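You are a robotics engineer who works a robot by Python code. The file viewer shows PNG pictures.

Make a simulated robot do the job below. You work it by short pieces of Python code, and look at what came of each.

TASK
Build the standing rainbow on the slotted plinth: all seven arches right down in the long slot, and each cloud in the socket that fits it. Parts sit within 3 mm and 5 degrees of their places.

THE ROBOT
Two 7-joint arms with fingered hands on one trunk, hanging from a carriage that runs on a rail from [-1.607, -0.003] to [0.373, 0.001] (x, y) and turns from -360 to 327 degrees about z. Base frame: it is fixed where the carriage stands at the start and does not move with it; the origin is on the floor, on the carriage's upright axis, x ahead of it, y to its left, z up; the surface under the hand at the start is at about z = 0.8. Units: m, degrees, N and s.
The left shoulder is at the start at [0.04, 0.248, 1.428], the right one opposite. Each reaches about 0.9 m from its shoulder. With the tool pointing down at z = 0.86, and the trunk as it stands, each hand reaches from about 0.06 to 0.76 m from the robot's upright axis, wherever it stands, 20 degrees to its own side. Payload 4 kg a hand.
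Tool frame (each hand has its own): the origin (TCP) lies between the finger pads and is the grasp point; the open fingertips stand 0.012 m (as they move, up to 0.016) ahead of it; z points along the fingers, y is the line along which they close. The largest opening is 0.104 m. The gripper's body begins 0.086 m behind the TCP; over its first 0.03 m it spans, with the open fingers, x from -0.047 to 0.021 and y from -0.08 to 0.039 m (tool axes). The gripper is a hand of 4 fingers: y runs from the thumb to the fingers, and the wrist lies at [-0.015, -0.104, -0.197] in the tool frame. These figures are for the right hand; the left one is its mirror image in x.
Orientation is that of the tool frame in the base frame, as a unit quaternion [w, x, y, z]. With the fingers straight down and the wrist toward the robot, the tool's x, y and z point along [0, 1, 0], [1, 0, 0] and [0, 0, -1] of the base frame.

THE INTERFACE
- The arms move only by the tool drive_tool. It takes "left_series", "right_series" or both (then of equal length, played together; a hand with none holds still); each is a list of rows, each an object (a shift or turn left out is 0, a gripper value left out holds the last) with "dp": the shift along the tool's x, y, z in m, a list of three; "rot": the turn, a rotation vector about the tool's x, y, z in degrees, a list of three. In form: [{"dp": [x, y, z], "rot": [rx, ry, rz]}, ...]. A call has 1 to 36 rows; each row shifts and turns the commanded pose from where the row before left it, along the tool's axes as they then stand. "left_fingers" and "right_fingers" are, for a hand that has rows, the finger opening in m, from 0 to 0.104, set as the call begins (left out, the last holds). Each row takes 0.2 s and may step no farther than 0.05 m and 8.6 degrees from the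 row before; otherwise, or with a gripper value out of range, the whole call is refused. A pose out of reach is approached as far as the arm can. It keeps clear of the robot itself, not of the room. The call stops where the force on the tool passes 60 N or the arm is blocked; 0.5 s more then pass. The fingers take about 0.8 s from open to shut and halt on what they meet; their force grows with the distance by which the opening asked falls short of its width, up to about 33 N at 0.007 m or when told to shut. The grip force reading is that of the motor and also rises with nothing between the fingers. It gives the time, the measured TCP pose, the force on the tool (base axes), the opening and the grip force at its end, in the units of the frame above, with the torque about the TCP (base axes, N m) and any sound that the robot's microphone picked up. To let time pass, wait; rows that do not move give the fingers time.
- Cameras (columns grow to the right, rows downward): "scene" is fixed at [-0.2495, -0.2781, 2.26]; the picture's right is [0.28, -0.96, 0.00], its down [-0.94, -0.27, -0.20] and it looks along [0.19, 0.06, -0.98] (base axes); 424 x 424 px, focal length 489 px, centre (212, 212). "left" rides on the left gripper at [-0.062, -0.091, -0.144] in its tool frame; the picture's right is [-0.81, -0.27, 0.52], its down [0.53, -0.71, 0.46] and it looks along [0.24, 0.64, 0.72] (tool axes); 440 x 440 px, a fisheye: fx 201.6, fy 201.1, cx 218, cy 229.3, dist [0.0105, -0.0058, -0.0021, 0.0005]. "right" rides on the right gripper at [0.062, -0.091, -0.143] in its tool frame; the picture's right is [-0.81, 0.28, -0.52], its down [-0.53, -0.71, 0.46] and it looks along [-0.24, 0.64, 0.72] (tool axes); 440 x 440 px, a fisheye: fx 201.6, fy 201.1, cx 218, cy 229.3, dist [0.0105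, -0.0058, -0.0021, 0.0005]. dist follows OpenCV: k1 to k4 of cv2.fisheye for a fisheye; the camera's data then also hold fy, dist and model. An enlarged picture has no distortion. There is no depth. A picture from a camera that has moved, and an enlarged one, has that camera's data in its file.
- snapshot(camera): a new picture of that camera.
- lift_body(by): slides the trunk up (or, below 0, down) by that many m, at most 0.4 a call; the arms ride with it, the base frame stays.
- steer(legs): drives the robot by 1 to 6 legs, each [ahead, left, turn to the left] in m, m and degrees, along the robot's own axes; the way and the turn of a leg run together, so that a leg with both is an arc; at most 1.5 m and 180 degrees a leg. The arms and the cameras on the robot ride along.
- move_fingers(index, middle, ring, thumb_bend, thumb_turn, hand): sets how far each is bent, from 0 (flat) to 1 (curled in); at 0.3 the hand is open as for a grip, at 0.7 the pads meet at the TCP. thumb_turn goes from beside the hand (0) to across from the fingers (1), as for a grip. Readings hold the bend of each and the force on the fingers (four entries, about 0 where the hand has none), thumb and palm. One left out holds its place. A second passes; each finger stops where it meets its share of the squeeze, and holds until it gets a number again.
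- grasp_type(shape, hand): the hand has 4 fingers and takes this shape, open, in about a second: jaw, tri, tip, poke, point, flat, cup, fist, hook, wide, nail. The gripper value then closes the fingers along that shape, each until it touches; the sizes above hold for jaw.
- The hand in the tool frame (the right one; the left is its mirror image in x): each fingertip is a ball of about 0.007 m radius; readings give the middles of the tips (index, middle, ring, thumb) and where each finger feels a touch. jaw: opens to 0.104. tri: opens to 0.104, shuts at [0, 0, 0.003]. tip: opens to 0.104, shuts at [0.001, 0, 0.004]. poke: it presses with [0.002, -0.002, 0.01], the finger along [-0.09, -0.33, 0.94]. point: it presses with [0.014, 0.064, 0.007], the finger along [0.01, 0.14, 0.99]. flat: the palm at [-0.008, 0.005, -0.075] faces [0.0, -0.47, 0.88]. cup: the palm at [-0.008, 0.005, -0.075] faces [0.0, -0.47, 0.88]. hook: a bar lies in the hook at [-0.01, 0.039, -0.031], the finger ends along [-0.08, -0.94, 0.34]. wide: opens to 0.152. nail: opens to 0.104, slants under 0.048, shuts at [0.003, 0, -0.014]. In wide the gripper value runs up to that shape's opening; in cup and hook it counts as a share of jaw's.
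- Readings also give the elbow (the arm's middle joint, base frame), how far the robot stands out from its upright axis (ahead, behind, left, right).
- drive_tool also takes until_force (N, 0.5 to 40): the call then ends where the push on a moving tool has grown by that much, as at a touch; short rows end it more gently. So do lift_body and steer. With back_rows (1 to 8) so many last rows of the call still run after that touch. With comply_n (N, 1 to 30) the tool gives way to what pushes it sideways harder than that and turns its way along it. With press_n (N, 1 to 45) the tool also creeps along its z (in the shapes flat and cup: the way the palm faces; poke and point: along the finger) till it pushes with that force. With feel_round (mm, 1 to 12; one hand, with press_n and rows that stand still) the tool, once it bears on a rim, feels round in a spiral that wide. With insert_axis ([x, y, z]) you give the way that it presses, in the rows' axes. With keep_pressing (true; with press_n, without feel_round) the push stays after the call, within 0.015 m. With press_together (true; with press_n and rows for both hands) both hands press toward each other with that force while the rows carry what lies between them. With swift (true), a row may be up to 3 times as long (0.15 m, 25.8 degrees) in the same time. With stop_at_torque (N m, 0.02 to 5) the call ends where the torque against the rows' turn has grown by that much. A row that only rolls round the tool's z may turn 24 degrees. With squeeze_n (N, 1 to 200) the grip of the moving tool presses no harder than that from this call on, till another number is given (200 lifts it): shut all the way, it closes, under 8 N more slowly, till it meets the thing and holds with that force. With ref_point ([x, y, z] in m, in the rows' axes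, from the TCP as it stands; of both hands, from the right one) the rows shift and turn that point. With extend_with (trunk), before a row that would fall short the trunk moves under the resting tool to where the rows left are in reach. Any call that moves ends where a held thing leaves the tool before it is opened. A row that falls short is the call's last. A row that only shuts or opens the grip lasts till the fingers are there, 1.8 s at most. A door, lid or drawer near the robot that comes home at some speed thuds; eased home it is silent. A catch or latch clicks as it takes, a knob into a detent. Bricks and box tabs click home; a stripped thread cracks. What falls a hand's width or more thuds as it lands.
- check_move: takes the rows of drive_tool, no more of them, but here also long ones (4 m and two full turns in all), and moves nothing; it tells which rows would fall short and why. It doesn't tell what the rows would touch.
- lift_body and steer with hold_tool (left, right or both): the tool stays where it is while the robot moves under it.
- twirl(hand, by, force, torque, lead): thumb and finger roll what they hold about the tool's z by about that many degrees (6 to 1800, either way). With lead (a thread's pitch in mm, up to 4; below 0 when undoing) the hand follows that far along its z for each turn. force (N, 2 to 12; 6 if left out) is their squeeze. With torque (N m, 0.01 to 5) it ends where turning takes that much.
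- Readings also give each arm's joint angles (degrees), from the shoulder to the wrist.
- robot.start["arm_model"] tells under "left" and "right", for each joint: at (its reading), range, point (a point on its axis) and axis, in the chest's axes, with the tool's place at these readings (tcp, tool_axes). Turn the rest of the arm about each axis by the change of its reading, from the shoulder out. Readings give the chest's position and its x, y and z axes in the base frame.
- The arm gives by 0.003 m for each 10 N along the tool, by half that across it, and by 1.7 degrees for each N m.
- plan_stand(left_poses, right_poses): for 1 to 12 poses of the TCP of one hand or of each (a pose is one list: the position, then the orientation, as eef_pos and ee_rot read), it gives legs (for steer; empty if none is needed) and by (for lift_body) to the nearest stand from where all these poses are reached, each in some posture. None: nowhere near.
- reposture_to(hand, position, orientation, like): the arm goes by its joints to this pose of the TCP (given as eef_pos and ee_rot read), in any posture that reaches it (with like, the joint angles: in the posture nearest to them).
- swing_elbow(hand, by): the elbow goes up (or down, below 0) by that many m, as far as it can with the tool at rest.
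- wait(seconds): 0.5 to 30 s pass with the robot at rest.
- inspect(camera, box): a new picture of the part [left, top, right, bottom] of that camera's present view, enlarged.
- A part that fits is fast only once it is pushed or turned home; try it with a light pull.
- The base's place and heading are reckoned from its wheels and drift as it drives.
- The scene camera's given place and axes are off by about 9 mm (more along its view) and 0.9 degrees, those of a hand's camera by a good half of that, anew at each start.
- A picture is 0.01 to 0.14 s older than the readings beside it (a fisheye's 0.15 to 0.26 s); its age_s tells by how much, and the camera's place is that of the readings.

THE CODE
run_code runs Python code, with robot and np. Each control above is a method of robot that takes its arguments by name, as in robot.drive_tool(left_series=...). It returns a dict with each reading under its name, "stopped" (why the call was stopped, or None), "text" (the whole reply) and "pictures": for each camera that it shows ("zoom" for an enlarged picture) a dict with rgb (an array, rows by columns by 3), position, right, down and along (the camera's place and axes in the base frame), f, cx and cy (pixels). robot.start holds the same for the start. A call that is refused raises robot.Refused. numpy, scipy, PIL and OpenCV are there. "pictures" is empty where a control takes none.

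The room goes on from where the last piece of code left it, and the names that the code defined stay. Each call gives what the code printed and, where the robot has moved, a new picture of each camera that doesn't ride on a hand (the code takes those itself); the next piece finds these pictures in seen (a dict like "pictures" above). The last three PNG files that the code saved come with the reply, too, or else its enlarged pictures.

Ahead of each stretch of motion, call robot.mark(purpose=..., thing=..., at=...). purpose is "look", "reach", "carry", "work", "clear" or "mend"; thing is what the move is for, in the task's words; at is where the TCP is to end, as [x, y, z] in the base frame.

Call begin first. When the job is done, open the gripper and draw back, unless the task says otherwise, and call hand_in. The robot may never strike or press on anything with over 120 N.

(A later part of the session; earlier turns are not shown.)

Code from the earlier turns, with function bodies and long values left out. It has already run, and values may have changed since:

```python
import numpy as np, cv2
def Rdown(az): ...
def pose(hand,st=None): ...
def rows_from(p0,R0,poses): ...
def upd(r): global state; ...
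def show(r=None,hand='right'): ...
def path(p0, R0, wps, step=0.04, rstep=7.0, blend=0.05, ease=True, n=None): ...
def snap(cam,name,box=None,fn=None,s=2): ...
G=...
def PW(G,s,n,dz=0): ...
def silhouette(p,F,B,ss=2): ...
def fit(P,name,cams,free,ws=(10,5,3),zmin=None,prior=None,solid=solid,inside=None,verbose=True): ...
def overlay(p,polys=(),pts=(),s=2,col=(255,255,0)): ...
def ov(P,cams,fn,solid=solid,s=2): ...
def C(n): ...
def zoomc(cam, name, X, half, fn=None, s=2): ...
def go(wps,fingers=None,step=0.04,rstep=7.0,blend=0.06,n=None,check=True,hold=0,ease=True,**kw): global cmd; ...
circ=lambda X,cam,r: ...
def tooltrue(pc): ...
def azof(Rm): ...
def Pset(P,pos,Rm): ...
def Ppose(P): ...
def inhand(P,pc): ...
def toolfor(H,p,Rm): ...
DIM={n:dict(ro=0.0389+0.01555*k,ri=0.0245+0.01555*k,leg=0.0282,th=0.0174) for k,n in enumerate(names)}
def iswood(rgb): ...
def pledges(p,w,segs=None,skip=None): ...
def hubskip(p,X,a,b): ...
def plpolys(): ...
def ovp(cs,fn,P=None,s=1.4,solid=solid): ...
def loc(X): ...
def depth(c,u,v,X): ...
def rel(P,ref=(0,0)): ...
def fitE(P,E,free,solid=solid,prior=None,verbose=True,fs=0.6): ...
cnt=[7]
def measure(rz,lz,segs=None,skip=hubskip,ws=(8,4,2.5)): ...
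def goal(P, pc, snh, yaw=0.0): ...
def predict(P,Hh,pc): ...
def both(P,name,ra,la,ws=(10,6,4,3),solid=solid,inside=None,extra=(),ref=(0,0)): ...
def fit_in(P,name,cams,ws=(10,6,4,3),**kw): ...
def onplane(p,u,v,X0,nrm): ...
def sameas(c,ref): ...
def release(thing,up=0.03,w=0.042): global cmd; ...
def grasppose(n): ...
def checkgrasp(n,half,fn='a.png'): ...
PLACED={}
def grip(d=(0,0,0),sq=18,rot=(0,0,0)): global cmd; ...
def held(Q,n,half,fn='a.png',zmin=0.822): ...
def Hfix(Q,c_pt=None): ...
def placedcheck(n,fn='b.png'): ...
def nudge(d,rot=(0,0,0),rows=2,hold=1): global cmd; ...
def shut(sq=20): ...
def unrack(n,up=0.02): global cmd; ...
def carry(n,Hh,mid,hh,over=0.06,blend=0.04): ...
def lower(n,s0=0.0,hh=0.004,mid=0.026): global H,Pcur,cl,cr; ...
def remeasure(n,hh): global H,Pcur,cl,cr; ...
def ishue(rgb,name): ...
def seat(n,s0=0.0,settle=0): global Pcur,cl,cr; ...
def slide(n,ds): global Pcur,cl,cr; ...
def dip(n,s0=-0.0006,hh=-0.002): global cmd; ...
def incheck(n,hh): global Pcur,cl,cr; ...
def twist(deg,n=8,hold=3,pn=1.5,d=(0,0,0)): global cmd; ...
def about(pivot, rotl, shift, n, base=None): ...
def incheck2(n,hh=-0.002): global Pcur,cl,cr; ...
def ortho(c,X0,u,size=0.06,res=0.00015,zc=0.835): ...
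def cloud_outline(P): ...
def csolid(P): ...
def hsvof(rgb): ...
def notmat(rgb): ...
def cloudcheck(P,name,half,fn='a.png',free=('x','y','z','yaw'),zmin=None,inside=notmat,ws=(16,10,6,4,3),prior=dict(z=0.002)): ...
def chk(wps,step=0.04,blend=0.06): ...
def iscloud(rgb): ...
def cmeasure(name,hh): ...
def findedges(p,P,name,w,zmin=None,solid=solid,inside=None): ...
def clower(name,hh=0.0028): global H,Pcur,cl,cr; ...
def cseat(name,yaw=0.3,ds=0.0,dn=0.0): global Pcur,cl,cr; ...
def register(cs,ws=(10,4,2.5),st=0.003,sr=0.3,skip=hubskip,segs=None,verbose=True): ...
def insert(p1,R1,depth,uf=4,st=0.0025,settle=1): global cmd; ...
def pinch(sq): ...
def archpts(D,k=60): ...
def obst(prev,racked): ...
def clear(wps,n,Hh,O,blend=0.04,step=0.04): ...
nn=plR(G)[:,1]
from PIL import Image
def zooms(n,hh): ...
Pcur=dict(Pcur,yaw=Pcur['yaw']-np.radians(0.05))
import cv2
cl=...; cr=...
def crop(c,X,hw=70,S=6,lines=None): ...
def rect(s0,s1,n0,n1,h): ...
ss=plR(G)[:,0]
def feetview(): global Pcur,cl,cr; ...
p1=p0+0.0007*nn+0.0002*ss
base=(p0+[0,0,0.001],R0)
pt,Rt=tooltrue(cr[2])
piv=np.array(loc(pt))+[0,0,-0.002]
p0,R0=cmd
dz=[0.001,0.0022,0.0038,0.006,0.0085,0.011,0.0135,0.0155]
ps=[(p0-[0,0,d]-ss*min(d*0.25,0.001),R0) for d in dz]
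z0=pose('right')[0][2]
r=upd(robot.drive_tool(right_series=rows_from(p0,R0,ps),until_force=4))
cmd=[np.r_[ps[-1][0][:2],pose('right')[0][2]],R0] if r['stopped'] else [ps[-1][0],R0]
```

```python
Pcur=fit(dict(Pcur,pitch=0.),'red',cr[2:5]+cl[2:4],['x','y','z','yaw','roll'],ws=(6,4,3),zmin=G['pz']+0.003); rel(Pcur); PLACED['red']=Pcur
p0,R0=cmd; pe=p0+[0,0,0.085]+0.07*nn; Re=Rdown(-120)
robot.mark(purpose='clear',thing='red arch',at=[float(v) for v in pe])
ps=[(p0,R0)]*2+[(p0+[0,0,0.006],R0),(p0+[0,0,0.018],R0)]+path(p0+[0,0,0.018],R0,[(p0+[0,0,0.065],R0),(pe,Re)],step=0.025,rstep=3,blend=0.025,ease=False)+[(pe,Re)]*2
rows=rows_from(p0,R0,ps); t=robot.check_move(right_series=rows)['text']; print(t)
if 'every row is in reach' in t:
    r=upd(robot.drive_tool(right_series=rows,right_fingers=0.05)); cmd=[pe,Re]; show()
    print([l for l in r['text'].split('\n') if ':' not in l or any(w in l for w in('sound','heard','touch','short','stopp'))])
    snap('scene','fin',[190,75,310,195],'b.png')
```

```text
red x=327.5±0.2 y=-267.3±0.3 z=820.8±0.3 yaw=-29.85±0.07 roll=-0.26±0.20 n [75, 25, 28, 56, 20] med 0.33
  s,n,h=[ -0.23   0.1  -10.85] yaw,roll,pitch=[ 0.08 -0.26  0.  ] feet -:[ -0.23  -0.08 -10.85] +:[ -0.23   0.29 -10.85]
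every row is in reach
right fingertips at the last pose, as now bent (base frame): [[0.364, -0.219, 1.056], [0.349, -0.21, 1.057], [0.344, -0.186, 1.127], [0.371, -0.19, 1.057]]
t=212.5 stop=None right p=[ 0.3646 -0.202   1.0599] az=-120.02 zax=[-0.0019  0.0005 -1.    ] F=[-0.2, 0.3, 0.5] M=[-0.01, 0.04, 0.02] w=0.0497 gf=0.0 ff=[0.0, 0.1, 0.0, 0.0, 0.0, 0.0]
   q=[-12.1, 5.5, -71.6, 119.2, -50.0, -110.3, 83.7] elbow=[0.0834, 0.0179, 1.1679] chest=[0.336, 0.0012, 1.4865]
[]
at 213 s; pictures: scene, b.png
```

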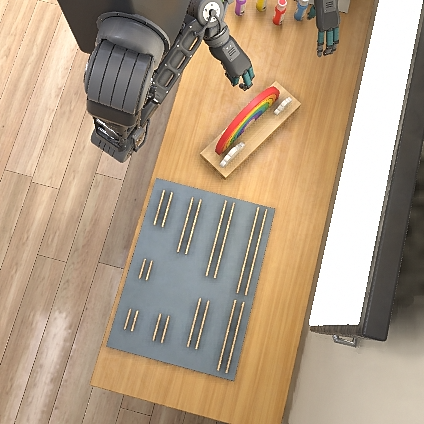

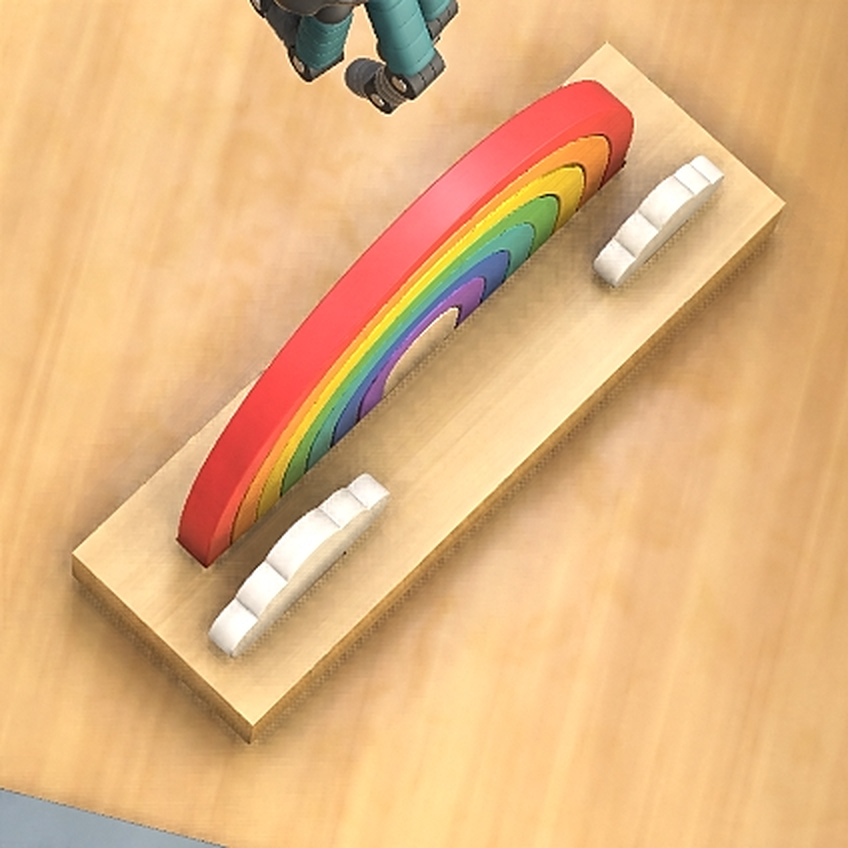

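```python
rz2=[((-0.13,-0.018,0),40),((0.135,-0.018,0),40),((0,0,0.06),85),((0.0,0,0.12),45)]
lz2=[((-0.11,-0.018,0),30),((0.12,-0.018,0),42),((0,0,0.06),76),((0.0,0,0.125),35)]
cr,cl=measure(rz2,lz2)
im=np.hstack([c['rgb'] for c in (cr[2],cl[2])]); Image.fromarray(im).resize((im.shape[1]*2,im.shape[0]*2),Image.BICUBIC).save('a.png')
im=np.hstack([c['rgb'] for c in (cr[3],cl[3])]); Image.fromarray(im).resize((im.shape[1]*2,im.shape[0]*2),Image.BICUBIC).save('b.png')
for n in ['red','orange','yellow','green','teal','blue','purple']:
    P0=dict(DIM[n],x=PW(G,0,0,0)[0],y=PW(G,0,0,0)[1],z=G['pz']-0.0113,yaw=PLACED['red']['yaw'],roll=0.,pitch=0.)
    try:
        Pq=fit(P0,n,cr[2:]+cl[2:],['x','y','z','yaw','roll'],ws=(8,5,3),zmin=G['pz']+0.003); rel(Pq)
    except Exception as e: print(n,e)
```

```text
reg right [-1.   1.8 -0.6] [ 0.06 -0.02  0.1 ] n 388 med 0.14 ends C:-0.1 A:0.1 A:-0.2 C:0.3
reg left [-1.6 -1.6  0.7] [ 0.   -0.03  0.01] n 485 med 0.13 ends C:0.0 A:0.0 sA:-0.1 C:-0.3 C:0.1
red x=327.3±0.6 y=-267.2±0.5 z=820.5±0.4 yaw=-29.81±0.13 roll=0.06±0.29 n [61, 30, 75, 50] med 0.42
  s,n,h=[ -0.46   0.05 -11.11] yaw,roll,pitch=[0.13 0.06 0.  ] feet -:[ -0.46  -0.24 -11.11] +:[ -0.46   0.33 -11.11]
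orange x=326.5±1.3 y=-267.6±0.6 z=819.8±0.9 yaw=-29.96±0.26 roll=-0.04±0.35 n [38, 20, 48, 29] med 0.34
  s,n,h=[ -0.99  -0.66 -11.82] yaw,roll,pitch=[-0.02 -0.04 -0.  ] feet -:[ -0.99  -0.61 -11.82] +:[ -0.99  -0.71 -11.82]
yellow x=326.7±0.6 y=-267.7±0.5 z=820.3±0.4 yaw=-29.95±0.18 roll=-0.10±0.36 n [40, 24, 46, 30] med 0.19
  s,n,h=[ -0.73  -0.62 -11.32] yaw,roll,pitch=[-0.02 -0.1  -0.  ] feet -:[ -0.73  -0.59 -11.32] +:[ -0.73  -0.65 -11.32]
green x=326.6±0.7 y=-267.3±0.6 z=820.3±0.5 yaw=-30.04±0.27 roll=0.08±0.43 n [53, 27, 46, 27] med 0.32
  s,n,h=[ -1.1   -0.33 -11.36] yaw,roll,pitch=[-0.1   0.08 -0.  ] feet -:[ -1.1   -0.19 -11.36] +:[ -1.1   -0.47 -11.36]
teal x=326.7±0.7 y=-267.7±0.5 z=819.9±0.6 yaw=-30.04±0.27 roll=-0.26±0.49 n [58, 35, 47, 27] med 0.22
  s,n,h=[ -0.71  -0.66 -11.74] yaw,roll,pitch=[-0.1  -0.26  0.  ] feet -:[ -0.71  -0.55 -11.74] +:[ -0.71  -0.77 -11.74]
blue x=328.1±0.7 y=-267.4±0.7 z=820.2±0.5 yaw=-29.81±0.39 roll=0.12±0.75 n [56, 44, 36, 22] med 0.34
  s,n,h=[  0.34   0.31 -11.37] yaw,roll,pitch=[0.13 0.12 0.  ] feet -:[  0.34   0.21 -11.37] +:[  0.34   0.42 -11.37]
purple x=328.7±0.9 y=-267.5±0.9 z=819.8±0.9 yaw=-29.05±0.76 roll=0.59±1.34 n [43, 41, 35, 14] med 0.44
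  s,n,h=[  0.87   0.51 -11.81] yaw,roll,pitch=[0.89 0.59 0.  ] feet -:[  0.87   0.02 -11.81] +:[  0.86   1.   -11.81]
at 213 s; pictures: a.png, b.png
```

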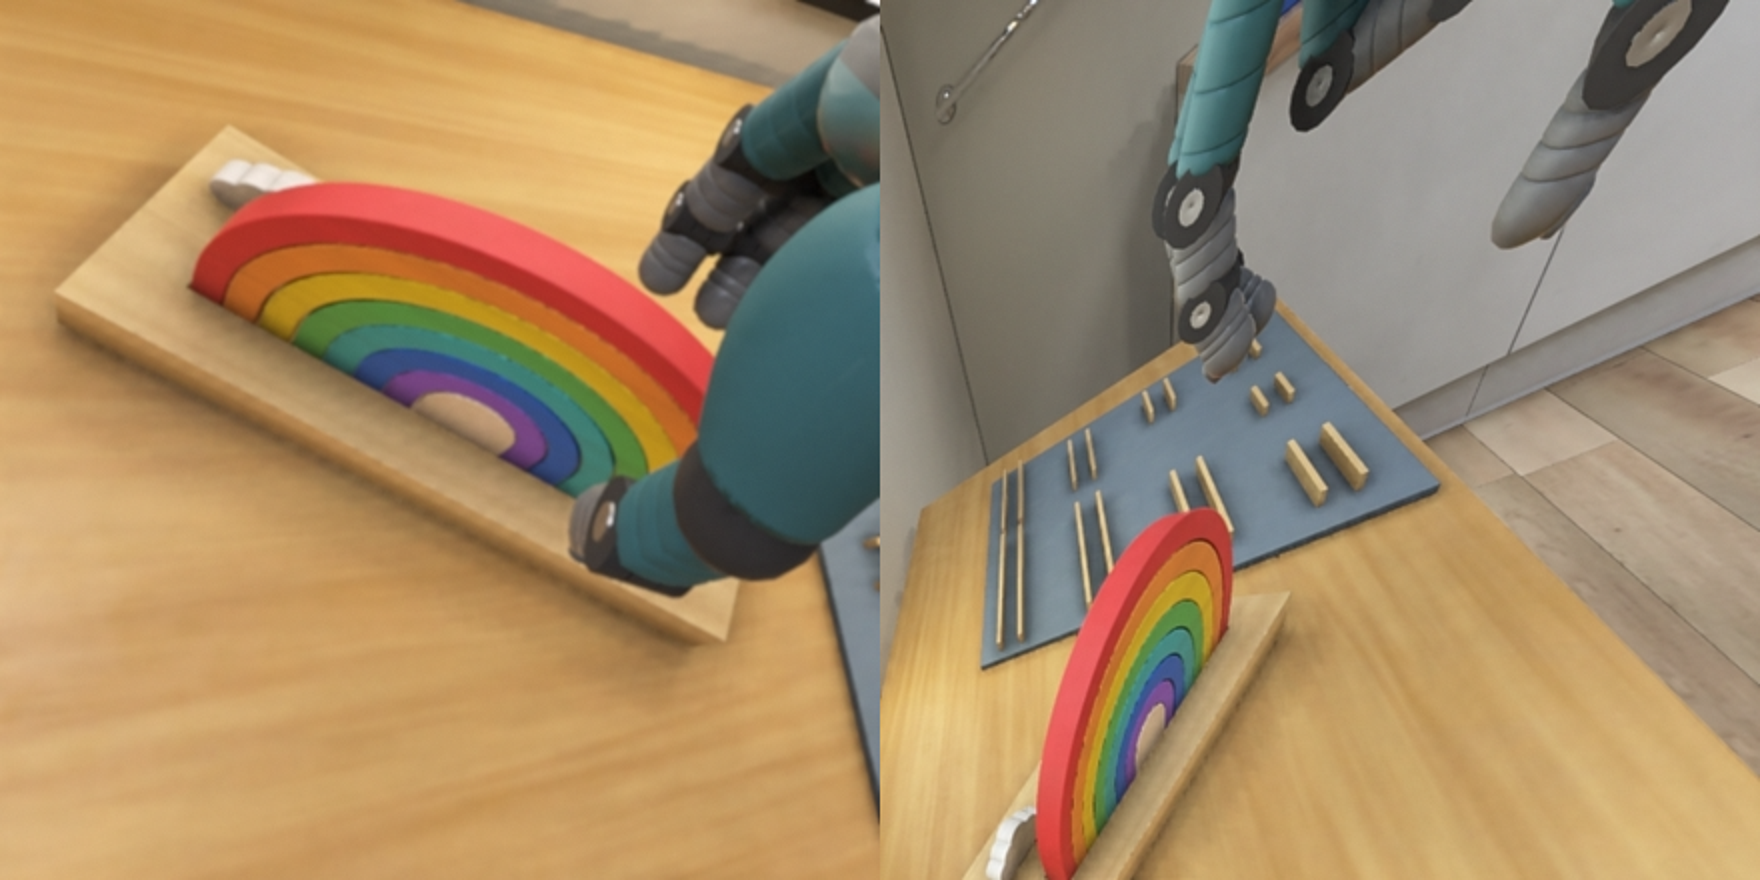

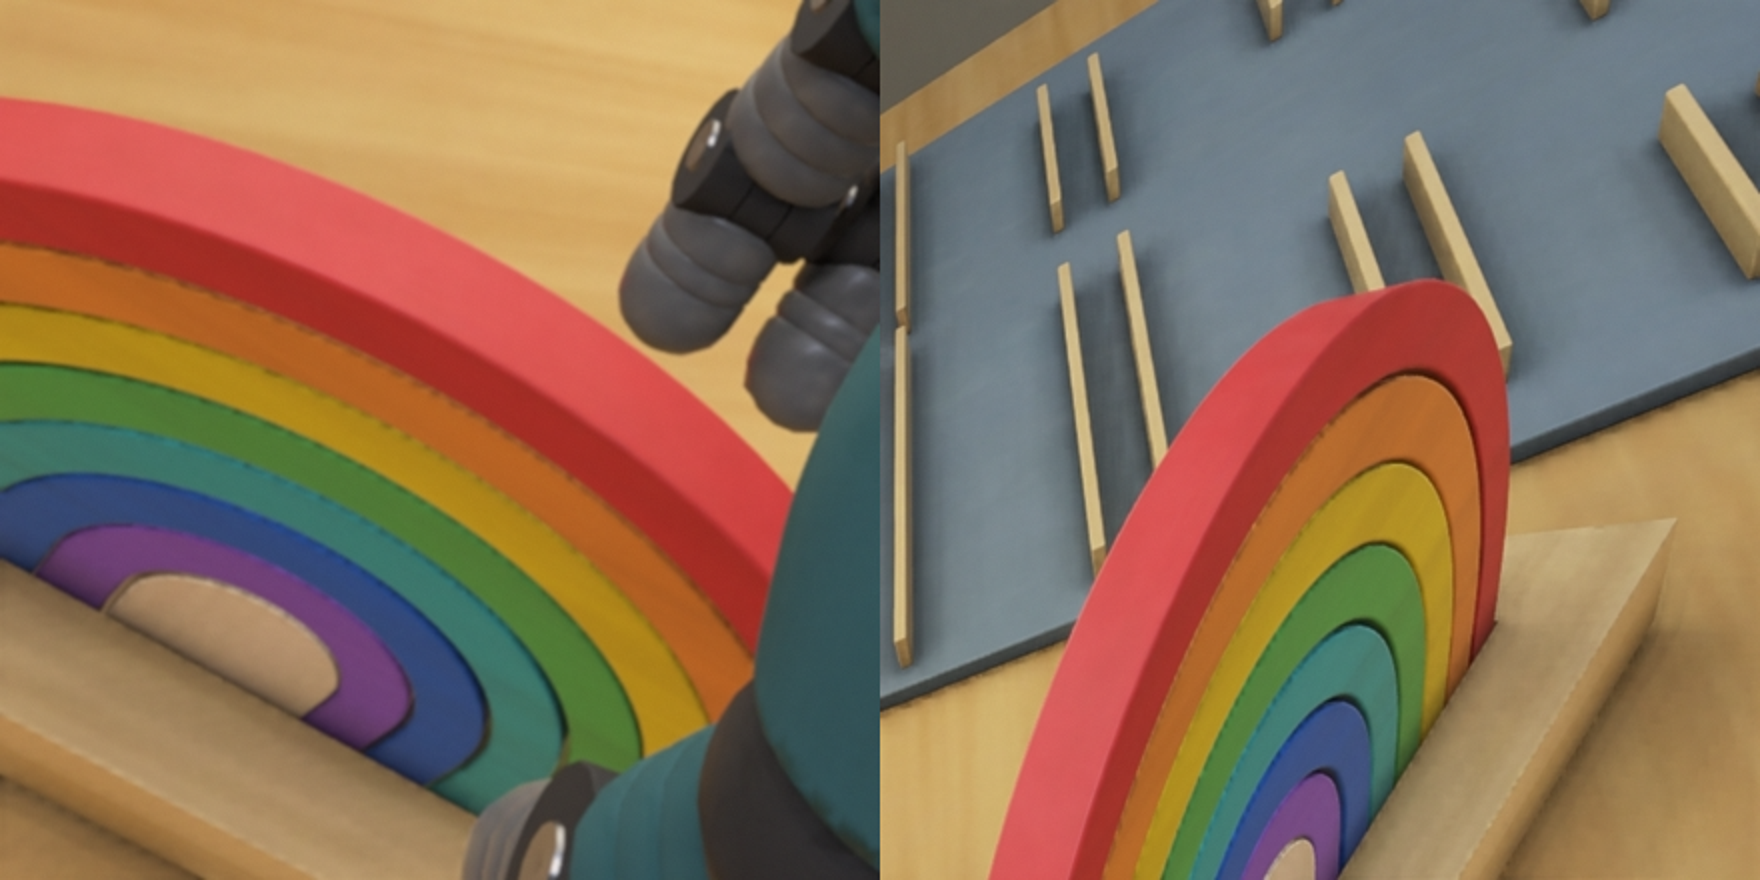

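```python
cnt[0]+=1
z1=zoomc('left',f'L{cnt[0]}c',PW(G,0.118,-0.04,0.015),30); z2=zoomc('scene',f'S{cnt[0]}c',PW(G,-0.108,-0.04,0.02),24); z3=zoomc('scene',f'S{cnt[0]}d',PW(G,0.118,-0.04,0.015),24); z4=zoomc('scene',f'S{cnt[0]}e',PW(G,0,0,0.09),30)
ims=[cv2.resize(c['rgb'],(480,480),interpolation=cv2.INTER_CUBIC) for c in (z1,z2,z3,z4)]
Image.fromarray(np.hstack(ims)).save('a.png')
s0=robot.start['pictures']['scene']['rgb']; s1=robot.snapshot(camera='scene')['pictures']['scene']['rgb']
Image.fromarray(np.hstack([s0,s1])).resize((424*4,424*2),Image.BICUBIC).save('b.png')
```

```text
at 213 s; pictures: a.png, b.png
```

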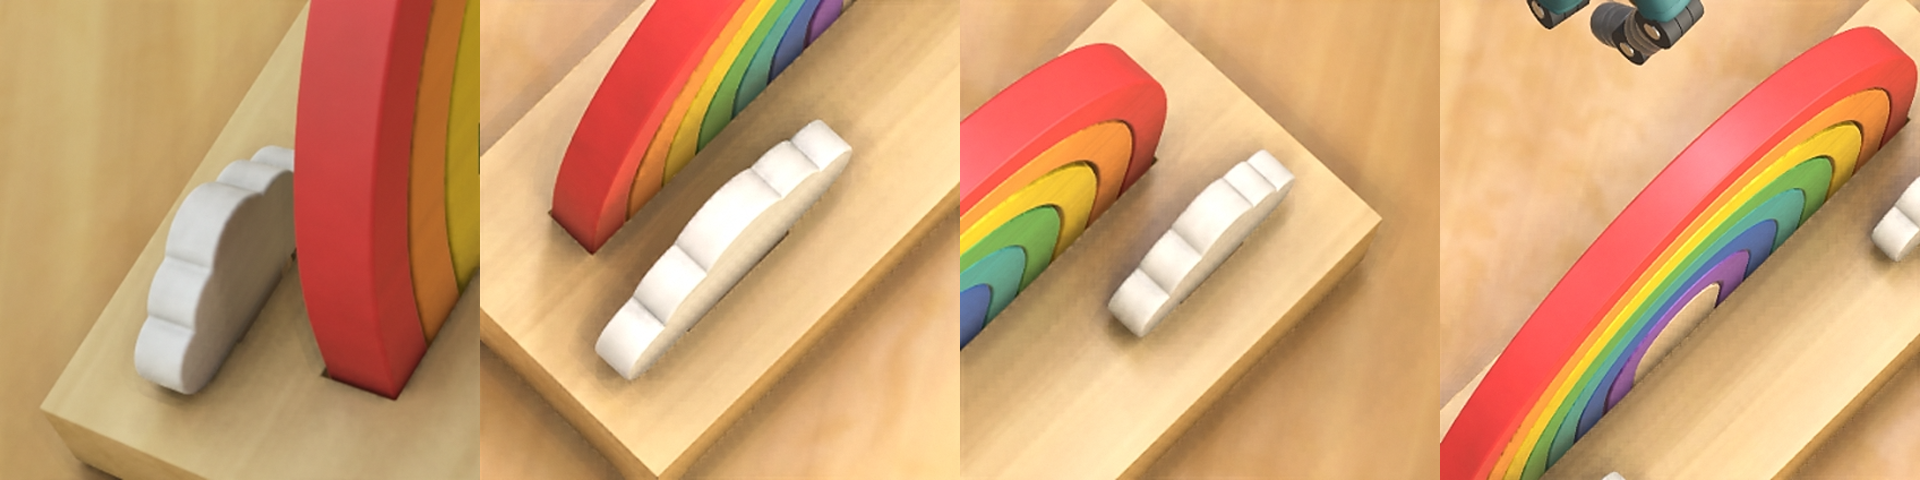

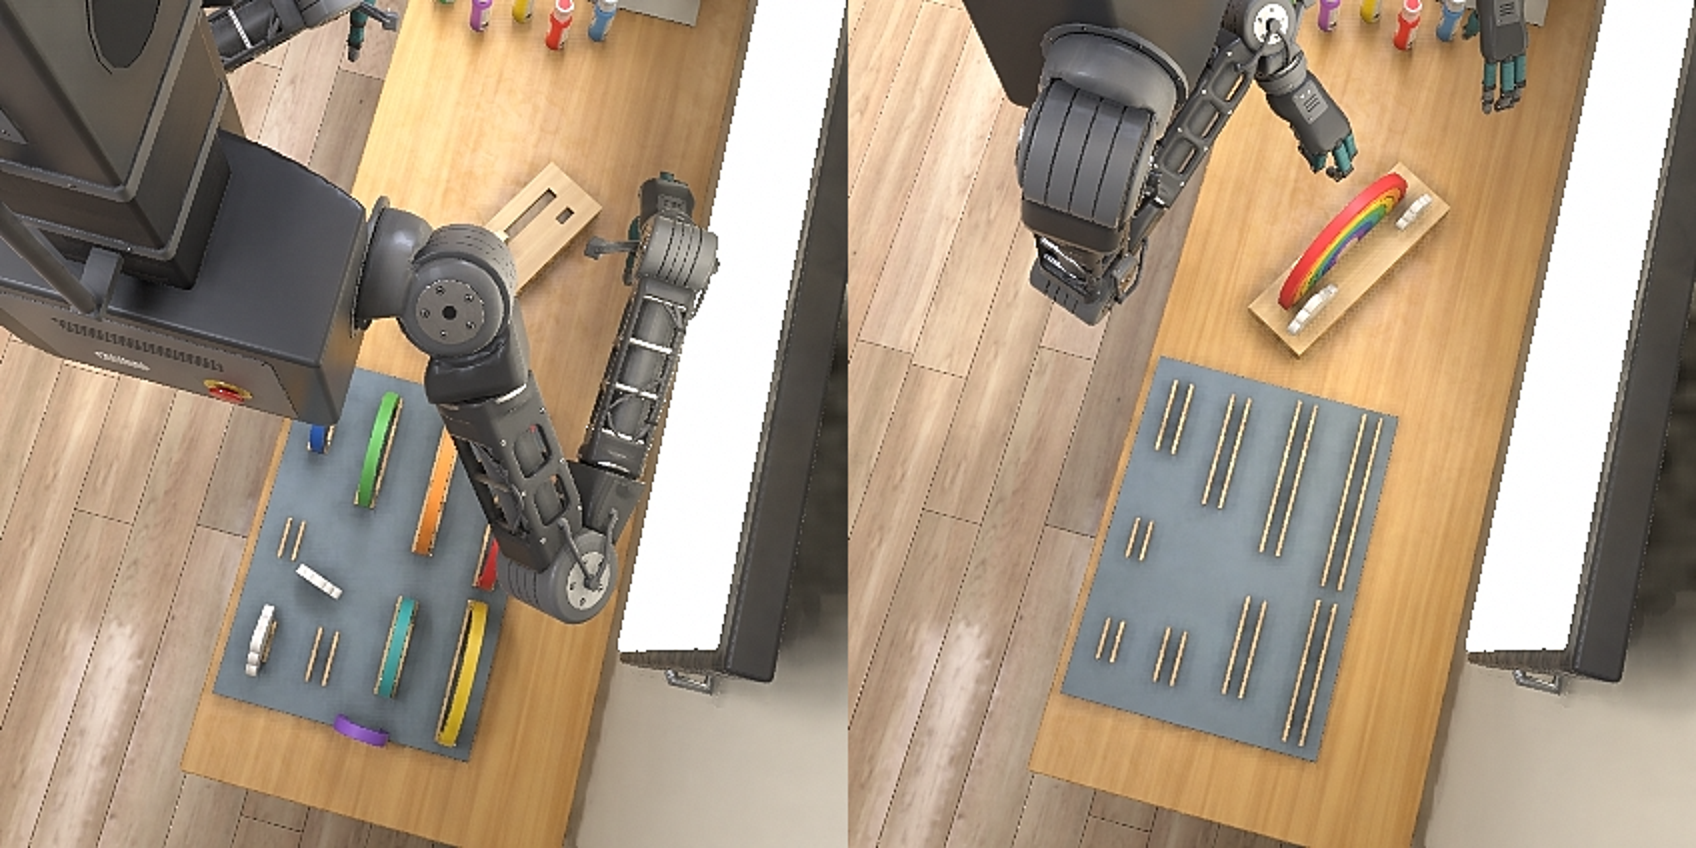

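Request:
hand_in()

```text
Handed in.
```

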